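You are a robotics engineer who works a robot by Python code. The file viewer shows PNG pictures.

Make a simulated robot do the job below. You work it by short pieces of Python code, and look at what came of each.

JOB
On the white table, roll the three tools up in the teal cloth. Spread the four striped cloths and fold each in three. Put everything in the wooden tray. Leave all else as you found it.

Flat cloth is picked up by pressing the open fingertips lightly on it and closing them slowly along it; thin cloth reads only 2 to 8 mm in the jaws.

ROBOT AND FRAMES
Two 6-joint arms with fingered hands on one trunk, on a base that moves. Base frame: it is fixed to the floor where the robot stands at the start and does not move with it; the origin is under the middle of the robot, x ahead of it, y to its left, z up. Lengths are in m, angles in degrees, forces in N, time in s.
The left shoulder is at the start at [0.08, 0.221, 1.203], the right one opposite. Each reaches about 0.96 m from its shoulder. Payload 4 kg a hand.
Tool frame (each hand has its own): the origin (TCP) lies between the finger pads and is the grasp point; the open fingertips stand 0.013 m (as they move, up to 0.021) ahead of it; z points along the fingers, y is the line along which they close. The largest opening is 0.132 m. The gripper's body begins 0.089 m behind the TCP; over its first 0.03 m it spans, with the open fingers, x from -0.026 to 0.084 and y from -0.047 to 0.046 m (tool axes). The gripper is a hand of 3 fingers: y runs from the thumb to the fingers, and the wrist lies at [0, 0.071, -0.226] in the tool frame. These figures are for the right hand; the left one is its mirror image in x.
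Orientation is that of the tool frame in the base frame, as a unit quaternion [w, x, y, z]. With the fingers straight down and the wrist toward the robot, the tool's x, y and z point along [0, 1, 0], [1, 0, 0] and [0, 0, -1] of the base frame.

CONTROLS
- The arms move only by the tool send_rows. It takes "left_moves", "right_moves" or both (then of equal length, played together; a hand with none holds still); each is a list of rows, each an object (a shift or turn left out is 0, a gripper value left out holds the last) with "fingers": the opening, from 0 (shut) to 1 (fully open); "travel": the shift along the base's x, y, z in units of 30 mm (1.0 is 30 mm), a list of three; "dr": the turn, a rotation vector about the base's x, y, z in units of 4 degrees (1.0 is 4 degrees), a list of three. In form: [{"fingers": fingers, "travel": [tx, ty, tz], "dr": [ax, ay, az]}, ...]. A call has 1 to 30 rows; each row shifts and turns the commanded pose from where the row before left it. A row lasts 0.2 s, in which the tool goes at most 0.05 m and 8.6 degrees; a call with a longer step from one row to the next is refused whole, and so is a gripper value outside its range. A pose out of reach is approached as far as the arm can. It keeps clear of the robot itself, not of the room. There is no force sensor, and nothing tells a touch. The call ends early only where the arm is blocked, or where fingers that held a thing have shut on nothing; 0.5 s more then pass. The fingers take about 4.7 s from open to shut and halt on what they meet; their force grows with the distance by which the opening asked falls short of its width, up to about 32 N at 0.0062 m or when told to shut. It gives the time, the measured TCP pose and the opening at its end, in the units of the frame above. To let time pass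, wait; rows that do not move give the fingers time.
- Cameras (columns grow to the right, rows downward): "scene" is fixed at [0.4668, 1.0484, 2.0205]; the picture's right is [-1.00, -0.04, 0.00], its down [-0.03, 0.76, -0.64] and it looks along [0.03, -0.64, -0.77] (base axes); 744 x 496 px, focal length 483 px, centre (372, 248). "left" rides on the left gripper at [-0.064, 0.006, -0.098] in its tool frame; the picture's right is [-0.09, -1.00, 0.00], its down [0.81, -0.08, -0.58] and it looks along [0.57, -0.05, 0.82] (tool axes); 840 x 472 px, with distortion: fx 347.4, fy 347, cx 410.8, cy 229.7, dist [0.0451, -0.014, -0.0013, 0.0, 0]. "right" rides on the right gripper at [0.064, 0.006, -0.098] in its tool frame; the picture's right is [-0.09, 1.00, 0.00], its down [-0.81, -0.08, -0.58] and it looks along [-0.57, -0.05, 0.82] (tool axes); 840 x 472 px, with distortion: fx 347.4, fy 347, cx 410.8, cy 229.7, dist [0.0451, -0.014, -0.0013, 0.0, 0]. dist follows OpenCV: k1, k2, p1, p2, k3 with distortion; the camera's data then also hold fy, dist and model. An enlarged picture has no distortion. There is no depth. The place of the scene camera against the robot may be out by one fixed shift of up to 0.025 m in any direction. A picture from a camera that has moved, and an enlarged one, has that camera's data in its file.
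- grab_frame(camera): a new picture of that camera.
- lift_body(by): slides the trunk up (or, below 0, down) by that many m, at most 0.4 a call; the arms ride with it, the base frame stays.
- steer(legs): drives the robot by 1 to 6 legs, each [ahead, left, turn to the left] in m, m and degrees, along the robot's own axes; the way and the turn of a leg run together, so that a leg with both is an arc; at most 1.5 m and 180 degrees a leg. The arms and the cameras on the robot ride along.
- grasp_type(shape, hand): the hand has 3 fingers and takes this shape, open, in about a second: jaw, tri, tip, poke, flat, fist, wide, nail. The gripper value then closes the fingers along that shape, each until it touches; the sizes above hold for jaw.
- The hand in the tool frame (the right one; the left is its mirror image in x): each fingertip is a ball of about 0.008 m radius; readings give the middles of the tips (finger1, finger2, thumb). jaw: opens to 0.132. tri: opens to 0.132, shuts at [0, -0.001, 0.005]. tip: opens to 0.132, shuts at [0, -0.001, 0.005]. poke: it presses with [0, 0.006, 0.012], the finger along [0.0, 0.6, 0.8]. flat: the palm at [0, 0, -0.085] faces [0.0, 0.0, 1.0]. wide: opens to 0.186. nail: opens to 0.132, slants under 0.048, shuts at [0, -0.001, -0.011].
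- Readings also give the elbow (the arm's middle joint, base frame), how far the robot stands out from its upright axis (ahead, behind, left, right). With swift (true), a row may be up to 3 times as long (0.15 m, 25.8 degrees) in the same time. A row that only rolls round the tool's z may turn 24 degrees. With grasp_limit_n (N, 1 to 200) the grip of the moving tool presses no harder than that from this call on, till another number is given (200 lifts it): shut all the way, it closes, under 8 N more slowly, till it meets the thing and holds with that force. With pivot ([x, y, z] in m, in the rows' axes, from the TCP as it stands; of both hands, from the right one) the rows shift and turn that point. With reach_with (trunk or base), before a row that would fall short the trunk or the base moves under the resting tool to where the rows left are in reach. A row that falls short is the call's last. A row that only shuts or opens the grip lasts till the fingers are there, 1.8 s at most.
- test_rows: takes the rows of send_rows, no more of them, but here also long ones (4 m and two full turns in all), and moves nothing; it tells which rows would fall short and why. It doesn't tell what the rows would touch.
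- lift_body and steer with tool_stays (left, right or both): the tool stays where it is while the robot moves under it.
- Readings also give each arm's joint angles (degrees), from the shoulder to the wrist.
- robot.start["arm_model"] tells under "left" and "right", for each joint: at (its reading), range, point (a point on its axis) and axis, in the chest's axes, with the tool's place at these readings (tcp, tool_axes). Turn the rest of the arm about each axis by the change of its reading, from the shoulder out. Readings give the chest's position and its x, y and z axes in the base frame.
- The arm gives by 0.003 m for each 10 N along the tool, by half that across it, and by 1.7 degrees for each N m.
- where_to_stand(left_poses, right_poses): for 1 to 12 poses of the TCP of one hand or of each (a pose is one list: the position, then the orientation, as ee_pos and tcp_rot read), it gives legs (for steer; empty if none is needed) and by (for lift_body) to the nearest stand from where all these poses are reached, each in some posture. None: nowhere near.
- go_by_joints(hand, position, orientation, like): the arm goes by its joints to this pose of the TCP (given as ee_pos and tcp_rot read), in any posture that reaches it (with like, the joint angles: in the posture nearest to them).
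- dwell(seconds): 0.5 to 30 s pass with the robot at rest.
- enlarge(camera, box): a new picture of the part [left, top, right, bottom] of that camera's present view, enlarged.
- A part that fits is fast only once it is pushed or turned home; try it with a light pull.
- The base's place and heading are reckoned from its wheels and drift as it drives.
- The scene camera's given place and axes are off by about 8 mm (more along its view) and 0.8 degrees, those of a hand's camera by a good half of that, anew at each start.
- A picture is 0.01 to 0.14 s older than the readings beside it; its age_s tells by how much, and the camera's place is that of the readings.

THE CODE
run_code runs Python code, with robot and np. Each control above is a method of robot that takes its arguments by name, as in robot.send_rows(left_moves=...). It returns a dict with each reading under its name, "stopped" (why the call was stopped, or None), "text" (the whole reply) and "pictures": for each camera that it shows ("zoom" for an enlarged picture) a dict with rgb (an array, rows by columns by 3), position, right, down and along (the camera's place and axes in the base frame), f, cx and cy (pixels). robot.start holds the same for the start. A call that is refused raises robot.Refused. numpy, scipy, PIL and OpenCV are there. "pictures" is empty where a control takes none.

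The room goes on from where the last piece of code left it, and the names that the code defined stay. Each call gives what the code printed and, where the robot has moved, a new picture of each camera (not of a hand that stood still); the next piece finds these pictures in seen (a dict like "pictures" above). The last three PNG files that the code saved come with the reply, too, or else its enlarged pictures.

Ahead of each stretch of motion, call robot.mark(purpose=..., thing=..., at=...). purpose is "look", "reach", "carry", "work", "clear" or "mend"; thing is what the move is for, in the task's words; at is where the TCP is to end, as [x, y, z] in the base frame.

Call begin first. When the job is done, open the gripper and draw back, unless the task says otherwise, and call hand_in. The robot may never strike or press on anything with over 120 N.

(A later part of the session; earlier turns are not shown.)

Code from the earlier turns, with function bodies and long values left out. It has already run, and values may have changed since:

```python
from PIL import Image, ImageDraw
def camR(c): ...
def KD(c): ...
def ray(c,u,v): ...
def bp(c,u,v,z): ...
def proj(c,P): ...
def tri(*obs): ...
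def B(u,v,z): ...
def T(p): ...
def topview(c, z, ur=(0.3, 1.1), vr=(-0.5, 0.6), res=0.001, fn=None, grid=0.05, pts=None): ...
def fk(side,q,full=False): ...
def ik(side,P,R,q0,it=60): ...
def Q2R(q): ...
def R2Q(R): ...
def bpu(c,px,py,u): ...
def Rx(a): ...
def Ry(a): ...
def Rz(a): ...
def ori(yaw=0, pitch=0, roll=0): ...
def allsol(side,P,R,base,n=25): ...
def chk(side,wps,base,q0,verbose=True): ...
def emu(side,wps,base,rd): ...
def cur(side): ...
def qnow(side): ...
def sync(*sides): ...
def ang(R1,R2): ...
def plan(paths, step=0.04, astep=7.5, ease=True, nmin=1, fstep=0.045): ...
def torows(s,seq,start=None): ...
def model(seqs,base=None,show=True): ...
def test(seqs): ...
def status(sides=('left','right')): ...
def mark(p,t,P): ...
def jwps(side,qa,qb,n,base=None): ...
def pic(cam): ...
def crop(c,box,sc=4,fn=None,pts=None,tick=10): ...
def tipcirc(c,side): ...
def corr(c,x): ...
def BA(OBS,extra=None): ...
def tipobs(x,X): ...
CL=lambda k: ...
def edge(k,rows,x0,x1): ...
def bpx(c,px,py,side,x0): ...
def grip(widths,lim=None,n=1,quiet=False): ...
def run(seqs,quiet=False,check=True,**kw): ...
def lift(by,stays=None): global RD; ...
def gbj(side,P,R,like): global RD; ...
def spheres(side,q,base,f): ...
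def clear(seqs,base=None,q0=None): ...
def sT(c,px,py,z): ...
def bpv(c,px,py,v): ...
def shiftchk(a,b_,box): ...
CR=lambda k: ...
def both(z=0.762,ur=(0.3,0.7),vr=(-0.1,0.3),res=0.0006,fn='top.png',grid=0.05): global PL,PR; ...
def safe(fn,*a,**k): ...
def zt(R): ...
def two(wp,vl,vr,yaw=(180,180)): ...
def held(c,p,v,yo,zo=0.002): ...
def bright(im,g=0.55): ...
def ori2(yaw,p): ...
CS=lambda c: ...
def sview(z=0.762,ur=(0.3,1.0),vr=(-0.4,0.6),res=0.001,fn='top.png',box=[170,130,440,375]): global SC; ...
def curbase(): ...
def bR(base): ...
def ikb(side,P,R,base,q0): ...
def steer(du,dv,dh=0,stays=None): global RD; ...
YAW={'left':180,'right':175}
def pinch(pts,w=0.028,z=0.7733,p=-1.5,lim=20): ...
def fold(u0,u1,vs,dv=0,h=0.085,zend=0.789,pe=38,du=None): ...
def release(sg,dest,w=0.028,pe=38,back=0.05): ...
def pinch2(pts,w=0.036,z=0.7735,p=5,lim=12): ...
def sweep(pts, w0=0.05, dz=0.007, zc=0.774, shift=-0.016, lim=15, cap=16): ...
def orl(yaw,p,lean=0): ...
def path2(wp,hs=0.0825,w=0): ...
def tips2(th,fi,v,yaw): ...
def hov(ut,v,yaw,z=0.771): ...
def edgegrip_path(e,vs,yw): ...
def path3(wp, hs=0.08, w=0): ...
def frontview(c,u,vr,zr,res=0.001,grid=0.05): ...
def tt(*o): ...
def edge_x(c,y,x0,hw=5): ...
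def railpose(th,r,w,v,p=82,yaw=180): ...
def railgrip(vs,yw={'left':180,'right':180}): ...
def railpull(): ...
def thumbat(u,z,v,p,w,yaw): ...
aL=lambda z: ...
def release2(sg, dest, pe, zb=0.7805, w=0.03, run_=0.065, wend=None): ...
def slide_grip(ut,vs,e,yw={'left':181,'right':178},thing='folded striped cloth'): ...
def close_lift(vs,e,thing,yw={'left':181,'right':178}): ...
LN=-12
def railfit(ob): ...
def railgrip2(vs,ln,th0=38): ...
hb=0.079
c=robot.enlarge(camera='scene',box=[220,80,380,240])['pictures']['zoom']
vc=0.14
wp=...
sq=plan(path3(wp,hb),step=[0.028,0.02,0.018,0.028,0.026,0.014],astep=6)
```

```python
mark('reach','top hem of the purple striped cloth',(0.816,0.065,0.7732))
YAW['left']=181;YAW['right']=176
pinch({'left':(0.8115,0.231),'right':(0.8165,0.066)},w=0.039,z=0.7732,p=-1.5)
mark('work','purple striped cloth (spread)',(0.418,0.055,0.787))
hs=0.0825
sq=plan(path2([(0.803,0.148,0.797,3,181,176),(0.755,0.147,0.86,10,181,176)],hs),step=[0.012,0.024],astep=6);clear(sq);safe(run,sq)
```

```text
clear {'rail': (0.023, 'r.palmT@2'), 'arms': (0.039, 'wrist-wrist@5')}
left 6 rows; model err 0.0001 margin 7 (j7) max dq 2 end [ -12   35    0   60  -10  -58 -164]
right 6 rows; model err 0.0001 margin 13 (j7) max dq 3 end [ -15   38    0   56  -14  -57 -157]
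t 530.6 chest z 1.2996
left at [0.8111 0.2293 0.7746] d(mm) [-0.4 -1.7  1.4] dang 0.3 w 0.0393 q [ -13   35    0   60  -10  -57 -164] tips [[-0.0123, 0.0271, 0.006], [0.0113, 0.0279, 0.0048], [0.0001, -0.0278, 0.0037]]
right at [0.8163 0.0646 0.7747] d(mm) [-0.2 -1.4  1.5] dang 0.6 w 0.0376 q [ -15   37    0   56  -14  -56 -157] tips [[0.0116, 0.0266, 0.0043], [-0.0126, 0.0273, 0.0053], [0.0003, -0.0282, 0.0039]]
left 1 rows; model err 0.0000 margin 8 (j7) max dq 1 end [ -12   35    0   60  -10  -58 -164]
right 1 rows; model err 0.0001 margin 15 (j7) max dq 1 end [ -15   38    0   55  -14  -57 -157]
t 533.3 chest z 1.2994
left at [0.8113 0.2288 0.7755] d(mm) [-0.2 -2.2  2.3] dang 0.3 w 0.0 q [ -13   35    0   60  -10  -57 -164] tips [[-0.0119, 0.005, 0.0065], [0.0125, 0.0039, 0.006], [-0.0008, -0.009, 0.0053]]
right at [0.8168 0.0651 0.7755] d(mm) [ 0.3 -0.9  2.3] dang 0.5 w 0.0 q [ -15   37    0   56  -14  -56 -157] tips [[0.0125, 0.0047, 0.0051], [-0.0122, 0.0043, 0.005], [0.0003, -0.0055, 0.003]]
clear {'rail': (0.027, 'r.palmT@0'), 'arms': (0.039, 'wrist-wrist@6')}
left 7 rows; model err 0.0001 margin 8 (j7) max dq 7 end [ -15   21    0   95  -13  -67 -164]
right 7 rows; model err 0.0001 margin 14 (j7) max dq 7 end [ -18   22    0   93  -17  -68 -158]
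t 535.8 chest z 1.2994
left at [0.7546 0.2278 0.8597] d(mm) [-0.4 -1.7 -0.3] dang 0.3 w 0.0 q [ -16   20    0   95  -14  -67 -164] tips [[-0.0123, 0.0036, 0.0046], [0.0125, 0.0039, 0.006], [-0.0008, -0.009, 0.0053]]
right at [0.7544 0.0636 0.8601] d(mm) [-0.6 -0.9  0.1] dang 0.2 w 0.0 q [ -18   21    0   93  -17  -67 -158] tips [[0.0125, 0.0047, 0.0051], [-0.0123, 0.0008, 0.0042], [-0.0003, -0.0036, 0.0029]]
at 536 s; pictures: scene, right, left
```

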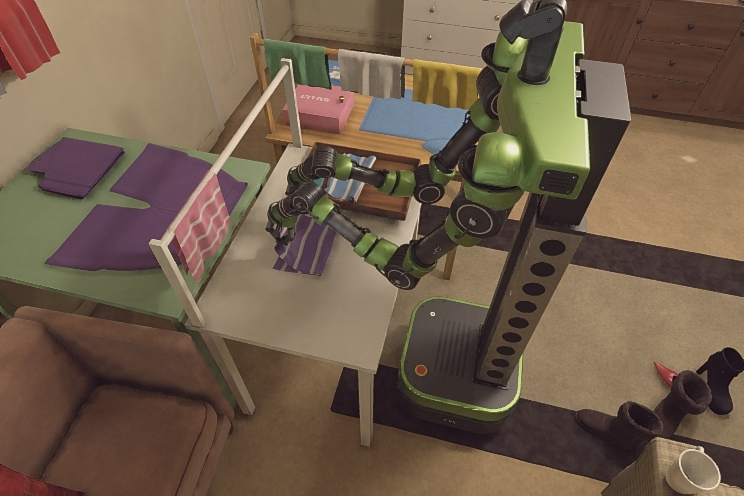

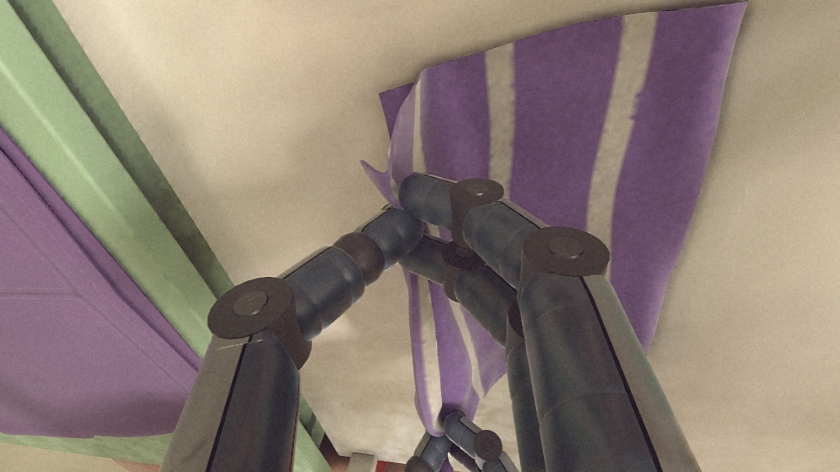

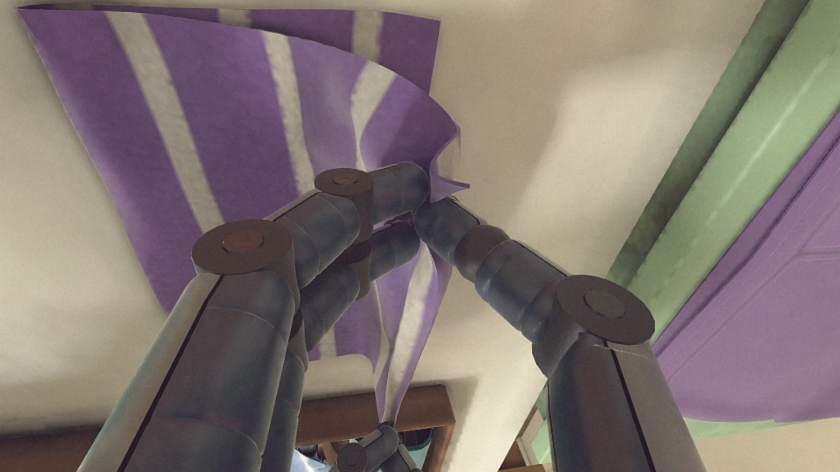

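```python
steer(-0.08,0,0)
hs=0.080
wp=[(0.61,0.143,0.885,16,181,176),(0.53,0.14,0.86,23,181,176),(0.455,0.137,0.812,30,181,177),(0.417,0.136,0.787,33,181,177)]
sq=plan(path2(wp,hs),step=[0.022,0.024,0.022,0.014],astep=6);clear(sq);safe(run,sq)
sview(ur=(0.3,0.9),vr=(-0.05,0.35),res=0.0008,fn='s.png');
```

```text
steer None [ 0.013  0.138 -0.02   1.299] 541.1
clear {'table': (0.035, 'r.k1@14'), 'arms': (0.034, 'wrist-wrist@6')}
left 15 rows; model err 0.0000 margin 8 (j7) max dq 7 end [ -45  -28    0  123  -63  -50 -112]
right 15 rows; model err 0.0000 margin 13 (j7) max dq 6 end [ -45  -28    0  123  -63  -51 -110]
t 545.2 chest z 1.2994
left at [0.417  0.2162 0.7872] d(mm) [-0.   0.2  0.2] dang 0.3 w 0.0 q [ -45  -27    0  122  -63  -50 -111] tips [[-0.0128, 0.0033, 0.005], [0.0125, 0.0039, 0.006], [-0.0008, -0.009, 0.0053]]
right at [0.4165 0.0558 0.7878] d(mm) [-0.5 -0.2  0.8] dang 0.1 w 0.0 q [ -44  -28    0  122  -63  -51 -109] tips [[0.0125, 0.0047, 0.0051], [-0.0123, 0.0008, 0.0042], [-0.0003, -0.0028, 0.002]]
at 545 s; pictures: scene, right, left, s.png
```

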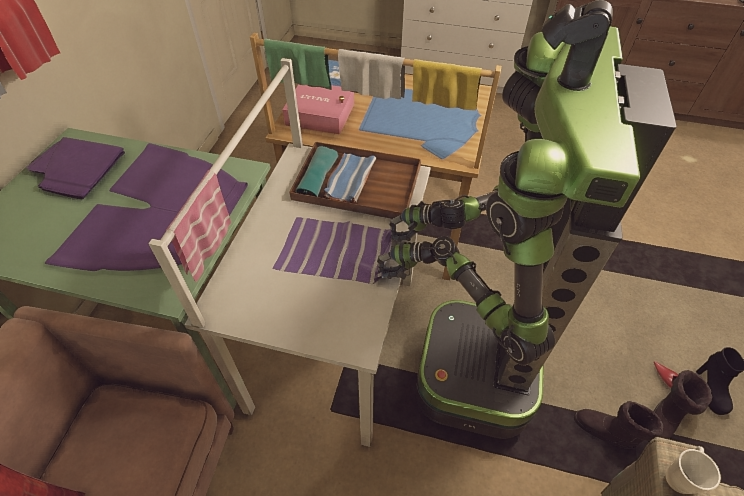

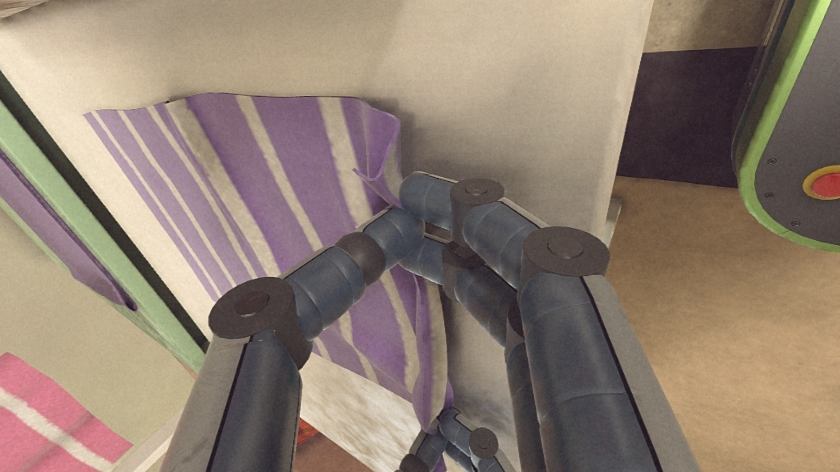

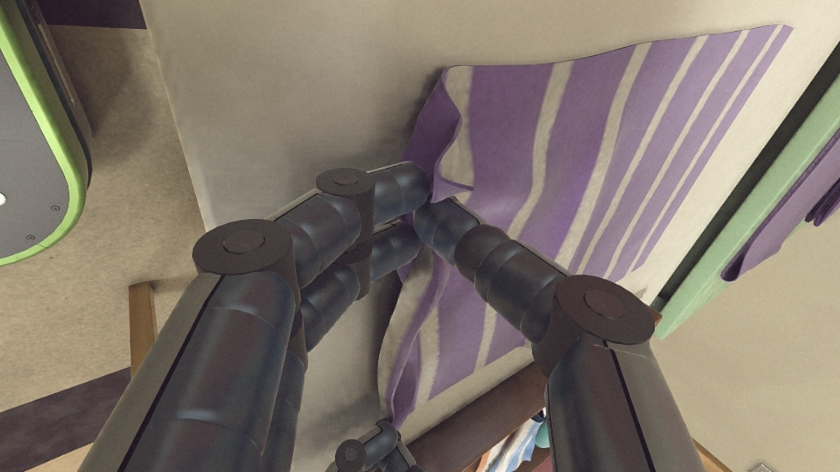

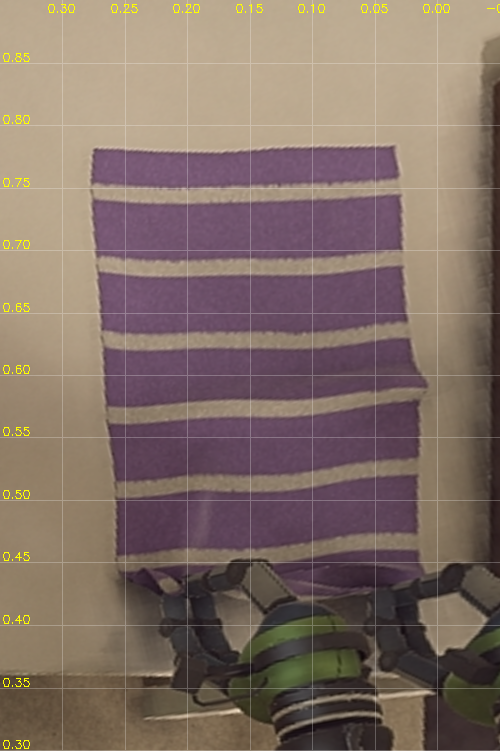

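```python
release2(1,{'left':((0.758,0.236,0.82),ori(182,0)),'right':((0.76,0.075,0.82),ori(177,0))},33,zb=0.7795,run_=0.07,wend=0.039)
both(ur=(0.56,0.84),vr=(-0.02,0.33),res=0.0005)
sview(ur=(0.3,0.85),vr=(-0.05,0.35),res=0.0008,fn='s.png');
```

```text
clear {'table': (0.036, 'l.k2@0'), 'arms': (0.034, 'wrist-wrist@20')}
left 34 rows; model err 0.0001 margin 8 (j7) max dq 13 end [ -12   40    0   59  -10  -60 -164]
right 34 rows; model err 0.0001 margin 12 (j4) max dq 14 end [ -15   42    0   55  -13  -59 -159]
t 553.4 chest z 1.2995
left at [0.7575 0.2361 0.82  ] d(mm) [-0.5  0.1  0. ] dang 0.1 w 0.0384 q [ -12   39    0   61  -10  -60 -164] tips [[-0.0112, 0.0269, 0.0063], [0.012, 0.0272, 0.0052], [0.0006, -0.0287, 0.004]]
right at [0.7595 0.0749 0.8203] d(mm) [-0.5 -0.1  0.3] dang 0.2 w 0.038 q [ -15   41    0   57  -13  -60 -159] tips [[0.0129, 0.0269, 0.0056], [-0.0125, 0.0261, 0.0052], [-0.0001, -0.0292, 0.0046]]
at 553 s; pictures: scene, right, left, top.png, s.png
```

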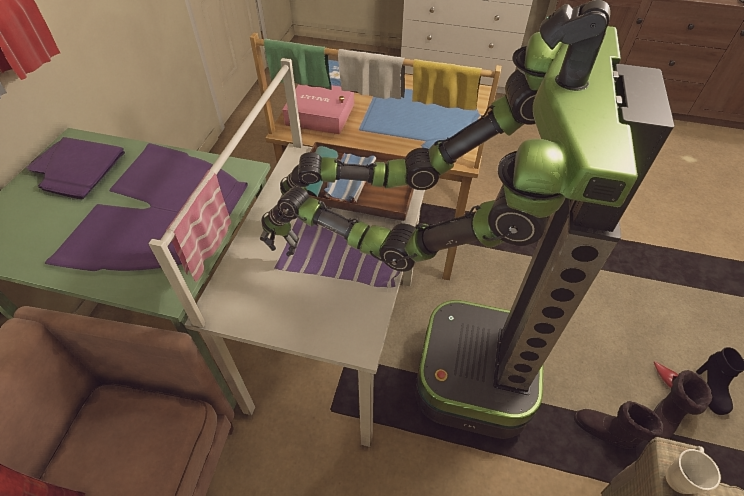

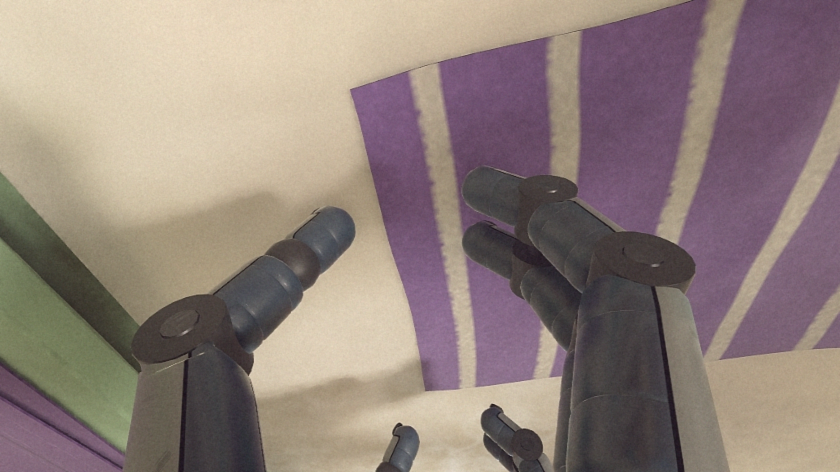

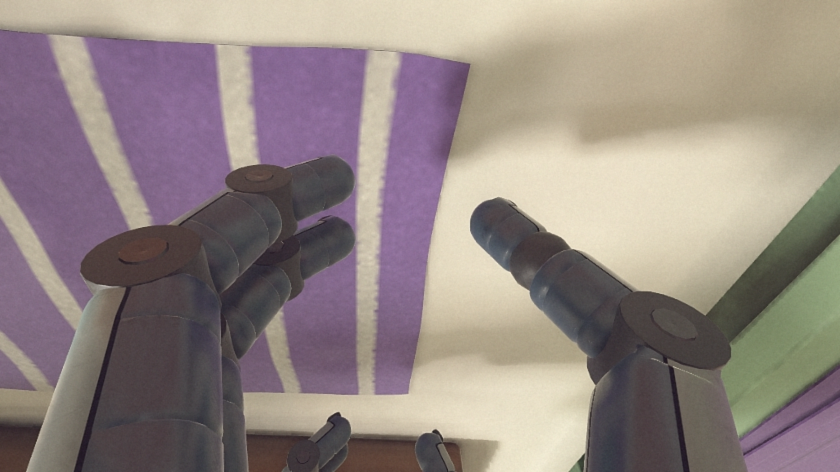

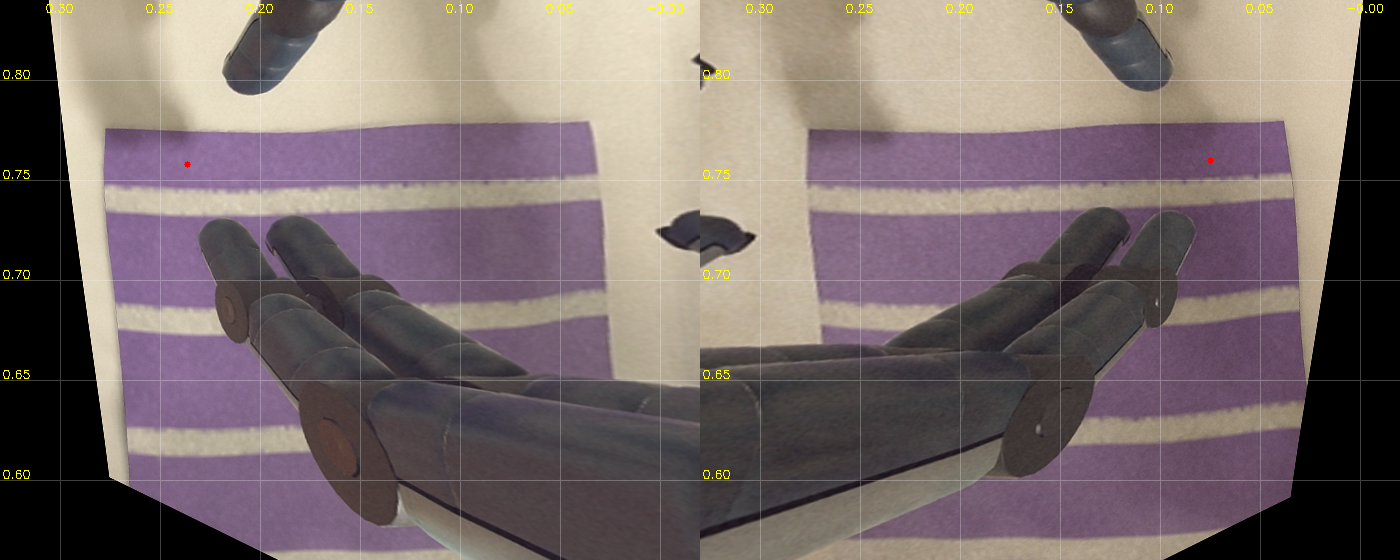

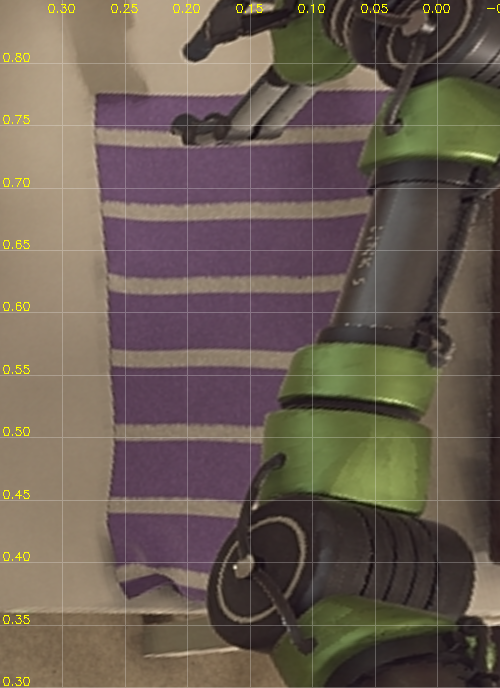

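```python
import inspect
status()
both(z=0.762,ur=(0.55,0.9),vr=(-0.05,0.35),res=0.0006)
sview(z=0.762,ur=(0.3,1.0),vr=(-0.4,0.6),res=0.001,fn='top2.png')
```

```text
left at [0.7575 0.2361 0.82  ] d(mm) [-0.5  0.1  0. ] dang 0.1 w 0.0384 q [ -12   39    0   61  -10  -60 -164] tips [[-0.0112, 0.0269, 0.0063], [0.012, 0.0272, 0.0052], [0.0006, -0.0287, 0.004]]
right at [0.7595 0.0749 0.8203] d(mm) [-0.5 -0.1  0.3] dang 0.2 w 0.038 q [ -15   41    0   57  -13  -60 -159] tips [[0.0129, 0.0269, 0.0056], [-0.0125, 0.0261, 0.0052], [-0.0001, -0.0292, 0.0046]]
at 553 s; pictures: top.png, top2.png
```

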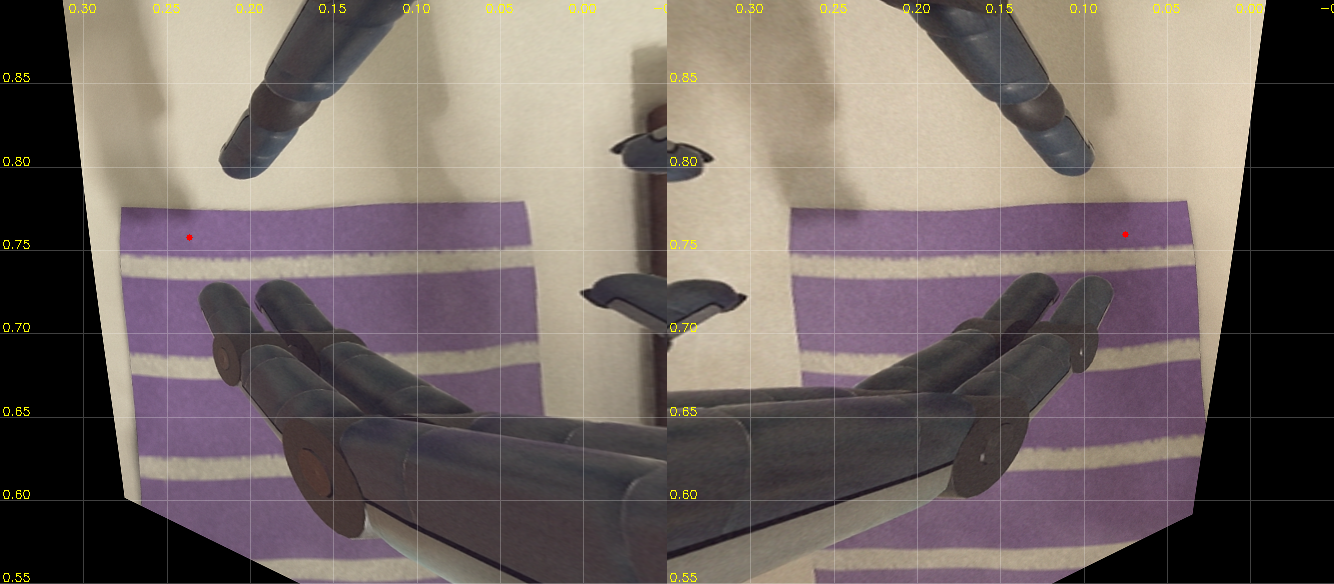

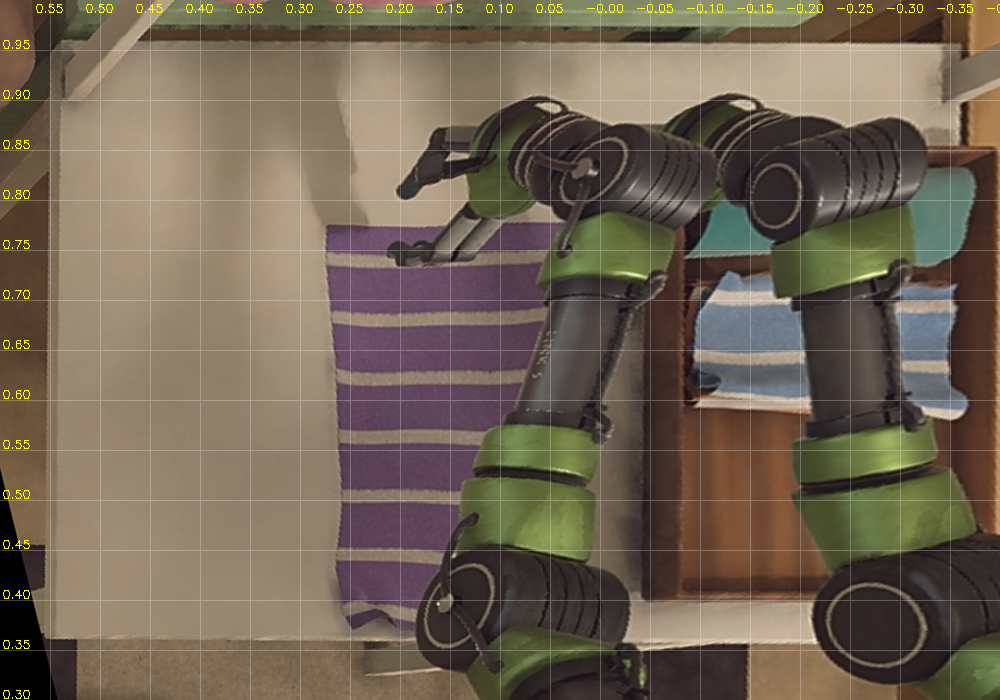

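```python
mark('reach','purple striped cloth, far hem',(0.757,0.078,0.7732))
pinch({'left':(0.753,0.237),'right':(0.757,0.078)},w=0.039,z=0.7732,p=-1.5)
status()
both(z=0.762,ur=(0.55,0.9),vr=(-0.05,0.35),res=0.0006)
sview(z=0.762,ur=(0.3,1.0),vr=(-0.1,0.4),res=0.0008,fn='top2.png')
```

```text
clear {'arms': (0.033, 'wrist-wrist@5')}
left 6 rows; model err 0.0001 margin 7 (j7) max dq 2 end [ -12   39    0   52  -10  -54 -164]
right 6 rows; model err 0.0001 margin 14 (j7) max dq 3 end [ -15   43    0   46  -15  -53 -155]
t 554.8 chest z 1.2996
left at [0.7533 0.2367 0.7747] d(mm) [ 0.3 -0.3  1.5] dang 0.3 w 0.0385 q [ -12   39    0   53  -10  -54 -164] tips [[-0.0112, 0.0269, 0.0063], [0.012, 0.0272, 0.0052], [0.0006, -0.0287, 0.004]]
right at [0.7569 0.078  0.7751] d(mm) [-0.1 -0.   1.9] dang 0.2 w 0.0384 q [ -15   42    0   46  -15  -53 -156] tips [[0.0129, 0.0269, 0.0056], [-0.0125, 0.0261, 0.0052], [-0.0001, -0.0292, 0.0046]]
left 1 rows; model err 0.0000 margin 8 (j7) max dq 1 end [ -12   39    0   52  -10  -54 -164]
right 1 rows; model err 0.0001 margin 17 (j7) max dq 1 end [ -15   43    0   46  -15  -53 -155]
t 557.4 chest z 1.2995
left at [0.7534 0.236  0.7746] d(mm) [ 0.4 -1.   1.4] dang 0.3 w 0.0 q [ -12   39    0   52  -10  -54 -164] tips [[-0.0124, -0.0004, 0.0051], [0.0121, 0.0007, 0.005], [0.0004, -0.0041, 0.003]]
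right at [0.7571 0.0784 0.7755] d(mm) [0.1 0.4 2.3] dang 0.3 w 0.0 q [ -15   43    0   46  -15  -53 -156] tips [[0.012, 0.005, 0.0065], [-0.0124, 0.006, 0.0068], [-0.0001, -0.0053, 0.0049]]
left at [0.7534 0.236  0.7746] d(mm) [ 0.4 -1.   1.4] dang 0.3 w 0.0 q [ -12   39    0   52  -10  -54 -164] tips [[-0.0124, -0.0004, 0.0051], [0.0121, 0.0007, 0.005], [0.0004, -0.0041, 0.003]]
right at [0.7571 0.0784 0.7755] d(mm) [0.1 0.4 2.3] dang 0.3 w 0.0 q [ -15   43    0   46  -15  -53 -156] tips [[0.012, 0.005, 0.0065], [-0.0124, 0.006, 0.0068], [-0.0001, -0.0053, 0.0049]]
at 557 s; pictures: scene, right, left, top.png, top2.png
```

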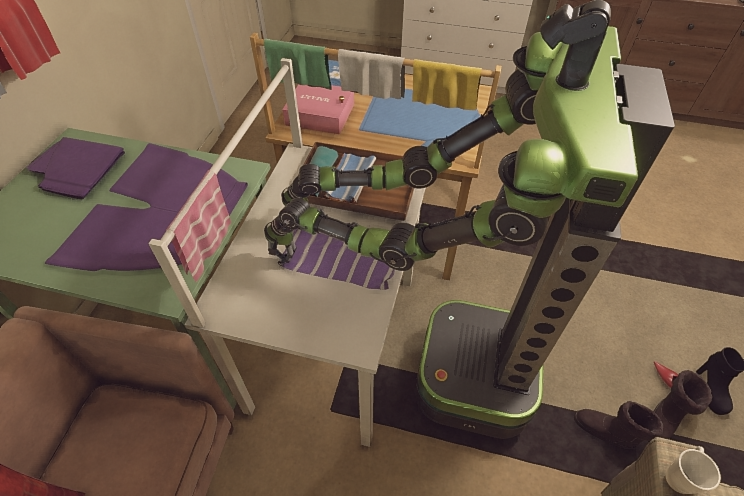

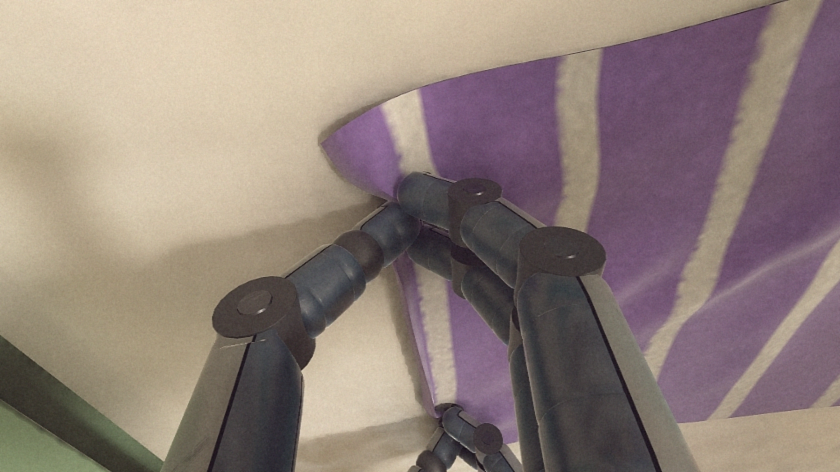

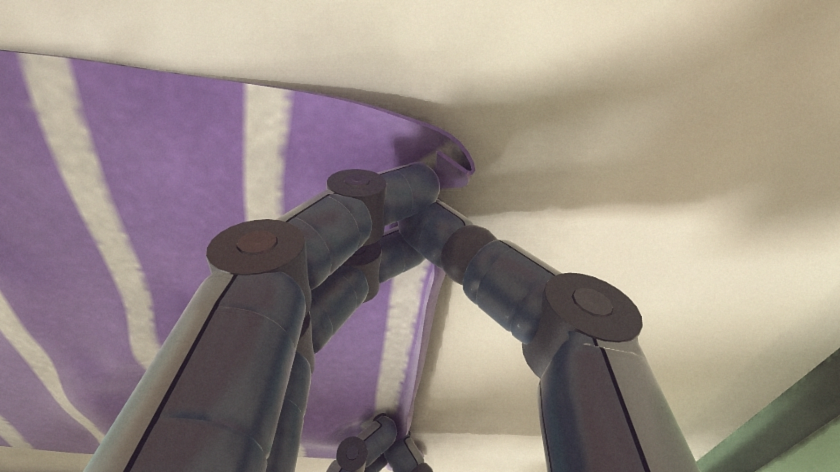

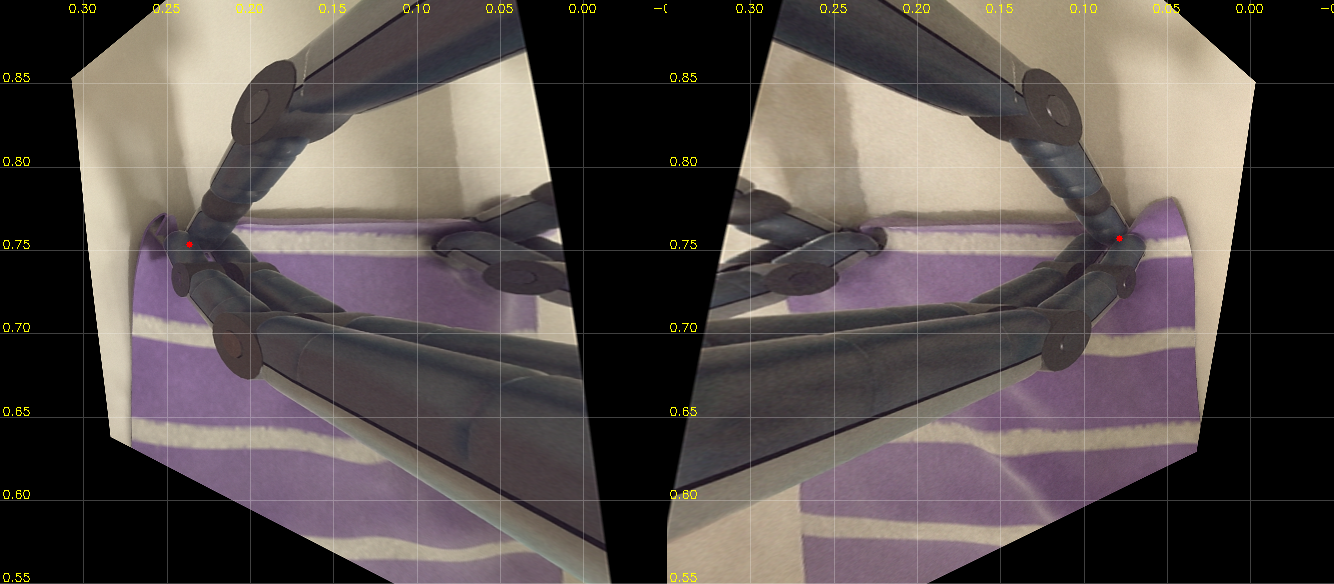

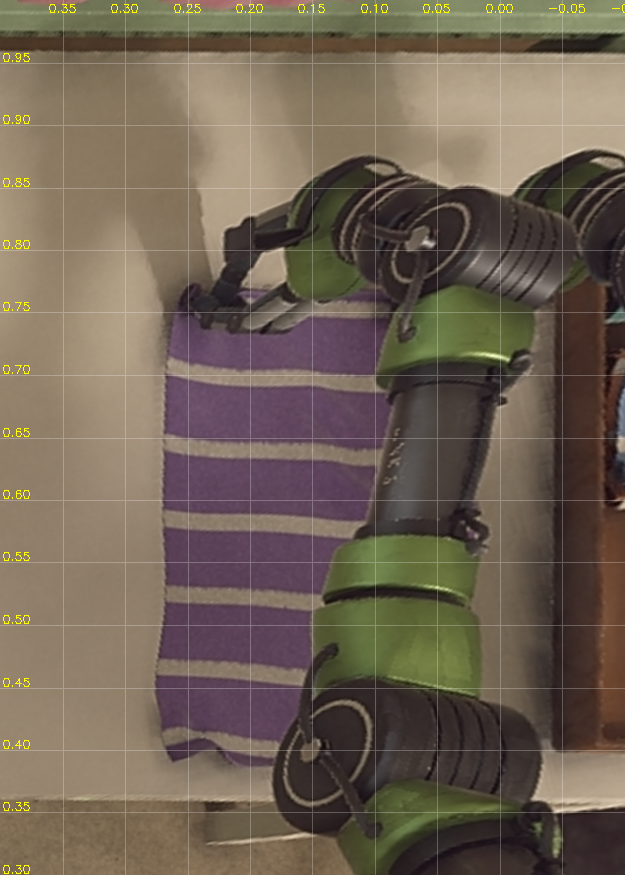

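```python
a=robot.enlarge(camera='left',box=[290,100,530,300])['pictures']['zoom']['rgb']
b=robot.enlarge(camera='right',box=[330,380,450,472])['pictures']['zoom']['rgb']
Image.fromarray(a).save('a.png');Image.fromarray(b).save('b.png')
```

```text
at 557 s; pictures: a.png, b.png
```

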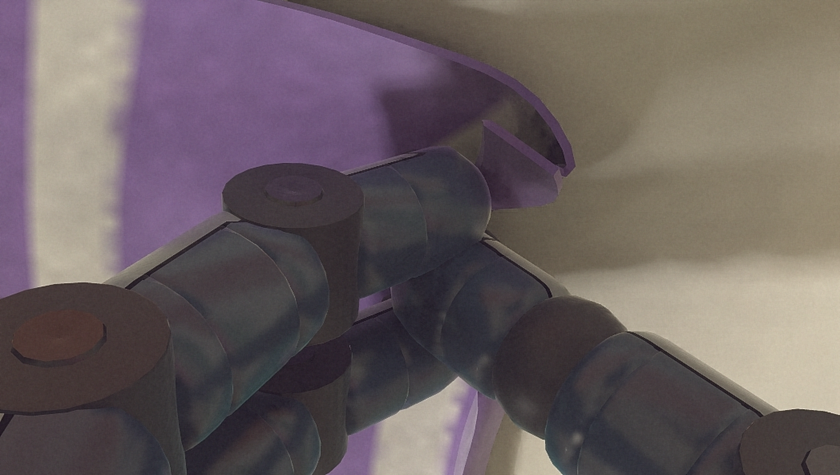

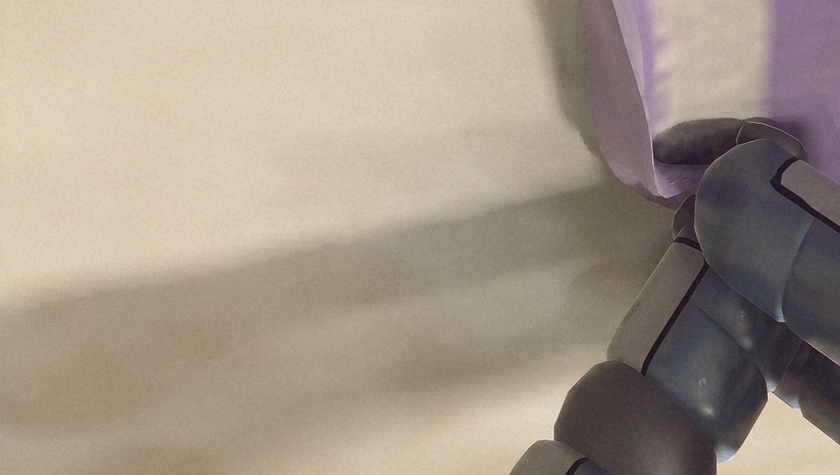

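```python
mark('work','purple striped cloth, fold the far third',(0.553,0.069,0.787))
SQ=fold(0.755,0.554,{'left':0.237,'right':0.078},dv=-0.009,h=0.075,zend=0.787,pe=35,du={'left':(-0.002,0.001),'right':(0.002,-0.001)})
clear(SQ);print(len(SQ['left']),[np.round(x[0],3) for x in SQ['left']])
safe(run,{s:SQ[s][:5] for s in SQ},grasp_limit_n=20)
status()
```

```text
clear {'table': (0.033, 'r.k1@15'), 'arms': (0.033, 'wrist-wrist@15')}
16 [array([0.753, 0.237, 0.778]), array([0.75 , 0.237, 0.789]), array([0.745, 0.237, 0.802]), array([0.732, 0.236, 0.819]), array([0.715, 0.235, 0.834]), array([0.696, 0.234, 0.843]), array([0.673, 0.233, 0.849]), array([0.651, 0.232, 0.849]), array([0.629, 0.231, 0.842]), array([0.609, 0.23 , 0.832]), array([0.592, 0.23 , 0.823]), array([0.577, 0.229, 0.813]), array([0.567, 0.229, 0.804]), array([0.561, 0.228, 0.796]), array([0.556, 0.228, 0.79 ]), array([0.555, 0.228, 0.787])]
left 5 rows; model err 0.0000 margin 8 (j7) max dq 9 end [ -14   24    0   84  -13  -59 -164]
right 5 rows; model err 0.0000 margin 16 (j7) max dq 10 end [ -18   27    0   81  -19  -59 -155]
t 559.8 chest z 1.2994
left at [0.715  0.2349 0.8341] d(mm) [-0.2 -0.4  0.1] dang 0.2 w 0.0 q [ -14   24    0   84  -14  -58 -163] tips [[-0.0112, 0.0017, 0.0058], [0.0116, 0.0031, 0.0044], [-0.0004, -0.0049, 0.0027]]
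right at [0.7182 0.0763 0.8338] d(mm) [ 0.1  0.  -0.2] dang 0.2 w 0.0 q [ -18   26    0   81  -19  -59 -155] tips [[0.012, 0.005, 0.0065], [-0.0116, 0.0057, 0.0063], [0.0008, -0.0039, 0.0042]]
left at [0.715  0.2349 0.8341] d(mm) [-0.2 -0.4  0.1] dang 0.2 w 0.0 q [ -14   24    0   84  -14  -58 -163] tips [[-0.0112, 0.0017, 0.0058], [0.0116, 0.0031, 0.0044], [-0.0004, -0.0049, 0.0027]]
right at [0.7182 0.0763 0.8338] d(mm) [ 0.1  0.  -0.2] dang 0.2 w 0.0 q [ -18   26    0   81  -19  -59 -155] tips [[0.012, 0.005, 0.0065], [-0.0116, 0.0057, 0.0063], [0.0008, -0.0039, 0.0042]]
at 560 s; pictures: scene, right, left
```

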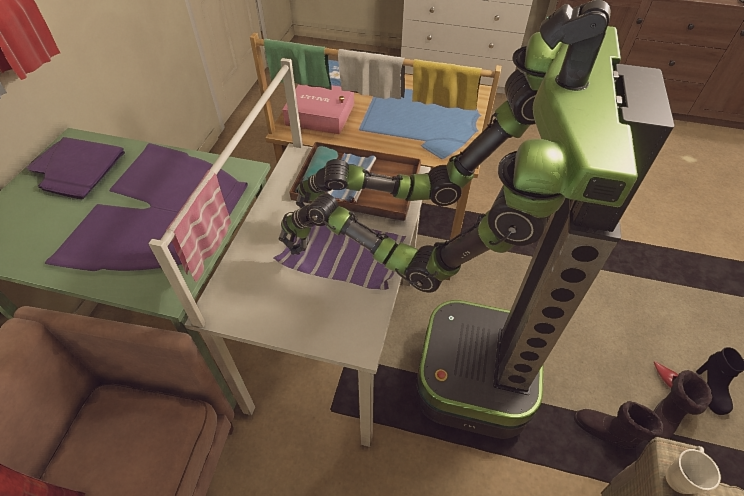

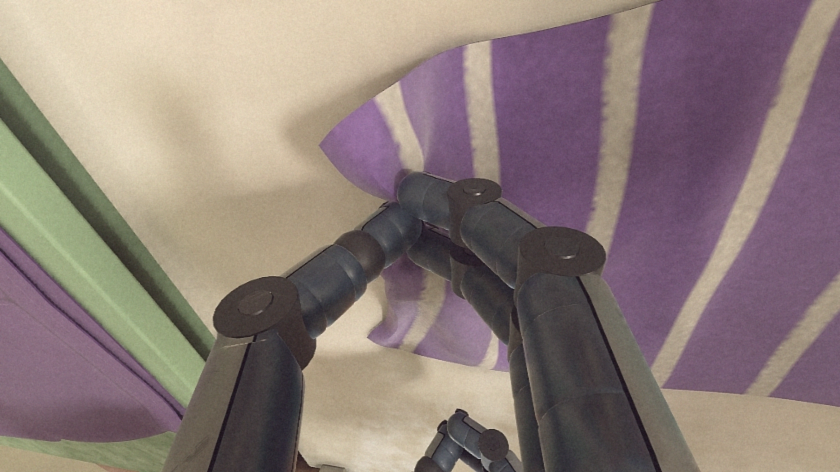

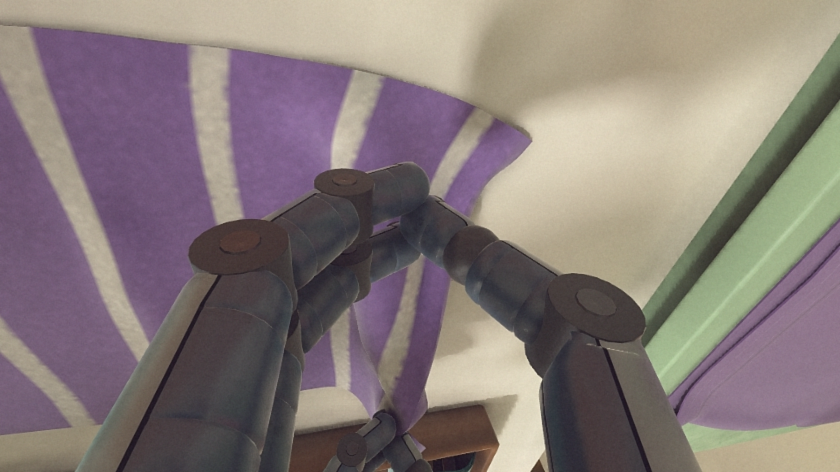

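```python
both(z=0.762,ur=(0.55,0.9),vr=(-0.05,0.35),res=0.0006)
sview(z=0.762,ur=(0.3,1.0),vr=(-0.1,0.4),res=0.0008,fn='top2.png')
```

```text
at 563 s; pictures: top.png, top2.png
```

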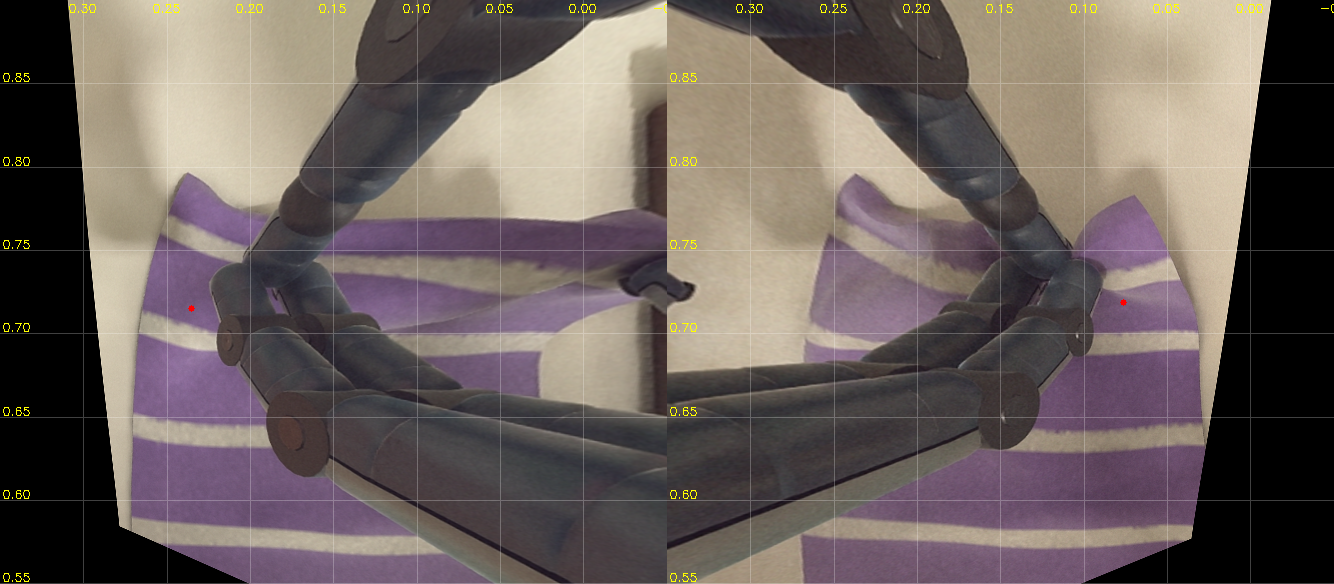

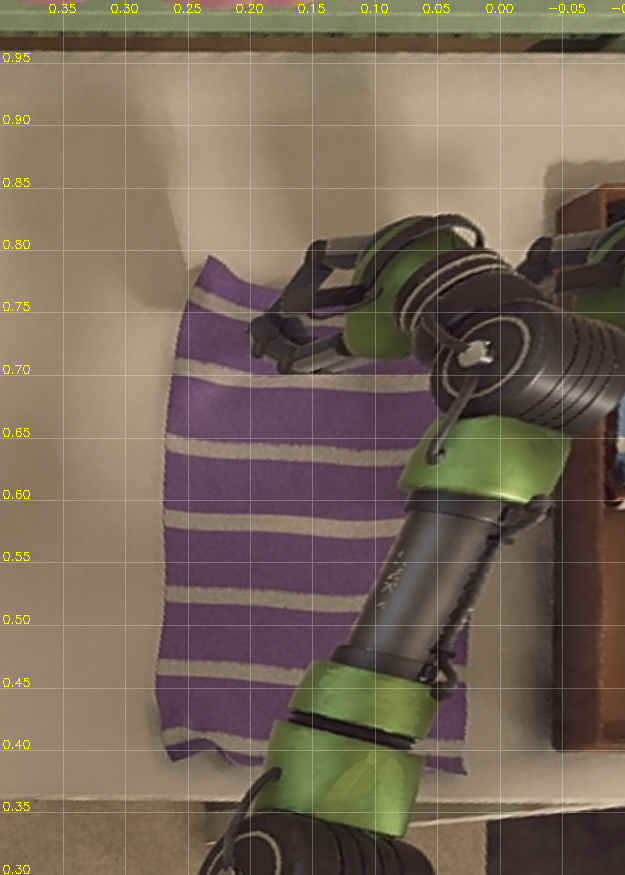

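```python
mark('mend','purple striped cloth, far hem (left pinch slipped)',(0.772,0.233,0.80))
sq=plan({'left':[((0.745,0.235,0.822),ori(181,5),0.022),((0.772,0.233,0.803),ori(181,-1.5),0.039)],
         'right':[((0.746,0.078,0.803),ori(176,4),0),((0.762,0.079,0.7785),ori(176,-1.5),0)]},step=[0.02,0.014],fstep=0.04)
clear(sq);safe(run,sq,grasp_limit_n=20)
both(z=0.762,ur=(0.55,0.9),vr=(-0.05,0.35),res=0.0006)
```

```text
clear {'arms': (0.03, 'wrist-wrist@8')}
left 9 rows; model err 0.0000 margin 7 (j7) max dq 6 end [ -12   44    0   50   -9  -56 -165]
right 9 rows; model err 0.0000 margin 16 (j7) max dq 6 end [ -15   44    0   44  -15  -53 -155]
t 566.2 chest z 1.2994
left at [0.7719 0.233  0.8028] d(mm) [-0.1 -0.  -0.2] dang 0.2 w 0.0385 q [ -12   43    0   51  -10  -56 -164] tips [[-0.0122, 0.0283, 0.0053], [0.0123, 0.0268, 0.0069], [-0.0001, -0.0287, 0.0049]]
right at [0.7619 0.079  0.7785] d(mm) [-0.1 -0.   0. ] dang 0.2 w 0.0 q [ -16   44    0   45  -15  -53 -155] tips [[0.012, 0.005, 0.0065], [-0.0116, 0.0057, 0.0063], [0.0008, -0.0039, 0.0042]]
at 566 s; pictures: scene, right, left, top.png
```

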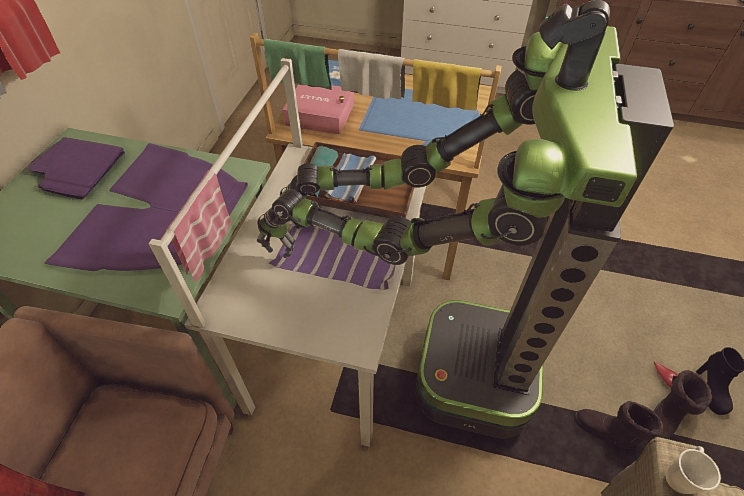

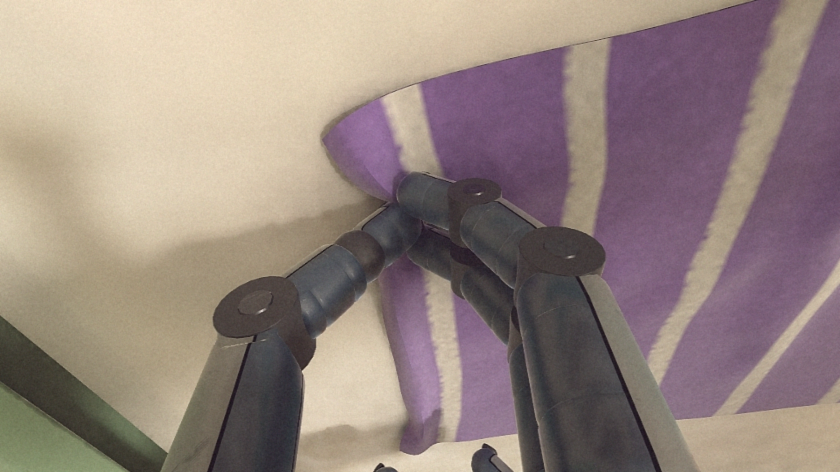

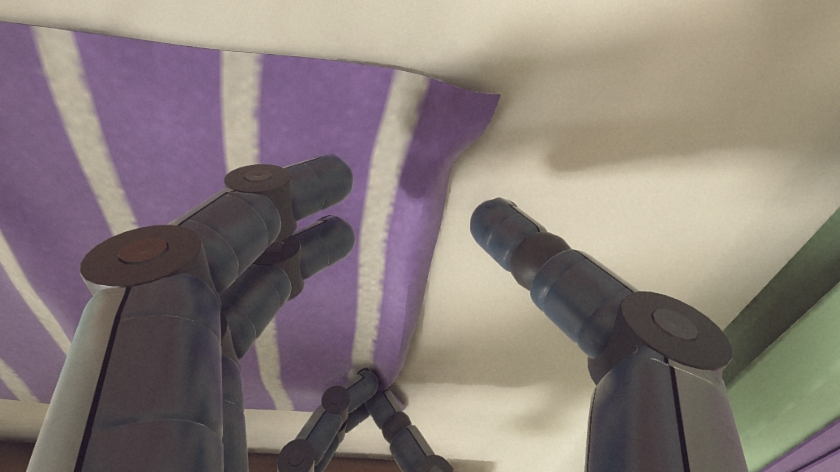

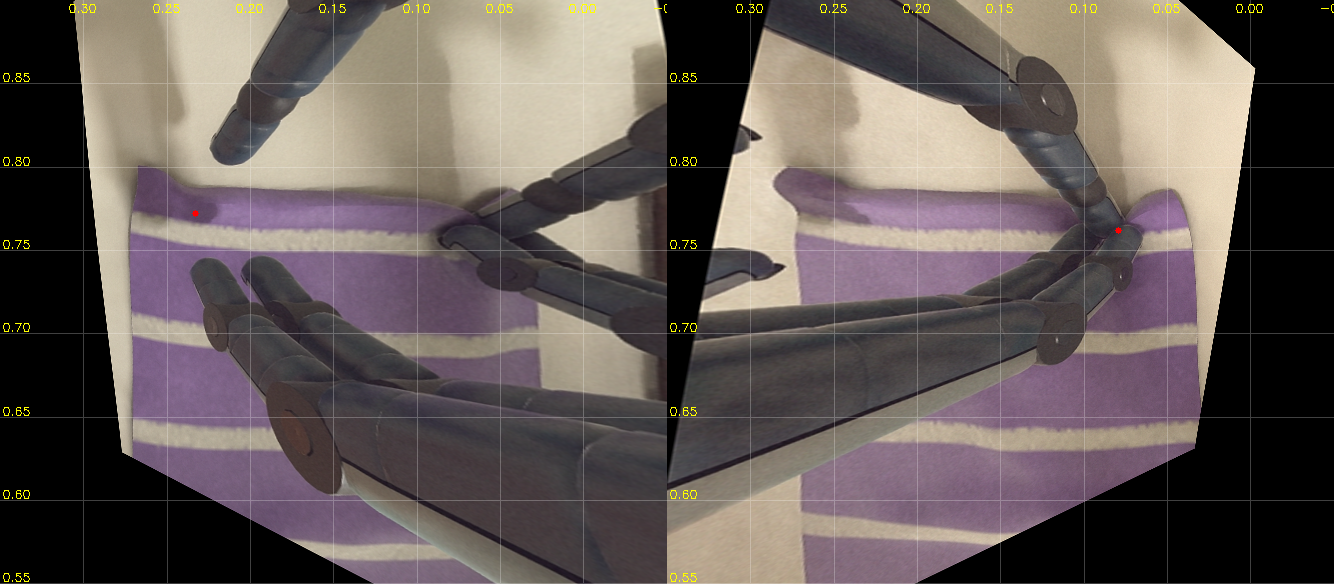

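```python
mark('reach','purple striped cloth, far hem',(0.771,0.233,0.7732))
pinch({'left':(0.771,0.233)},w=0.039,z=0.7730,p=-1.5)
both(z=0.762,ur=(0.55,0.9),vr=(-0.05,0.35),res=0.0006)
```

```text
clear {'arms': (0.029, 'wrist-wrist@4')}
left 5 rows; model err 0.0001 margin 7 (j7) max dq 2 end [ -12   44    0   44  -10  -51 -164]
t 567.8 chest z 1.2995
left at [0.7717 0.2325 0.7746] d(mm) [ 0.7 -0.5  1.6] dang 0.2 w 0.0391 q [ -12   44    0   44  -10  -50 -163] tips [[-0.0122, 0.0286, 0.0045], [0.0123, 0.0268, 0.0069], [-0.0001, -0.0287, 0.0049]]
left 1 rows; model err 0.0000 margin 8 (j7) max dq 0 end [ -12   44    0   44  -10  -51 -164]
t 570.8 chest z 1.2994
left at [0.7717 0.2316 0.7745] d(mm) [ 0.7 -1.4  1.5] dang 0.3 w 0.0 q [ -12   44    0   44  -10  -50 -163] tips [[-0.0123, 0.0027, 0.004], [0.0117, 0.0022, 0.0049], [0.0003, -0.004, 0.0019]]
at 571 s; pictures: scene, left, top.png
```

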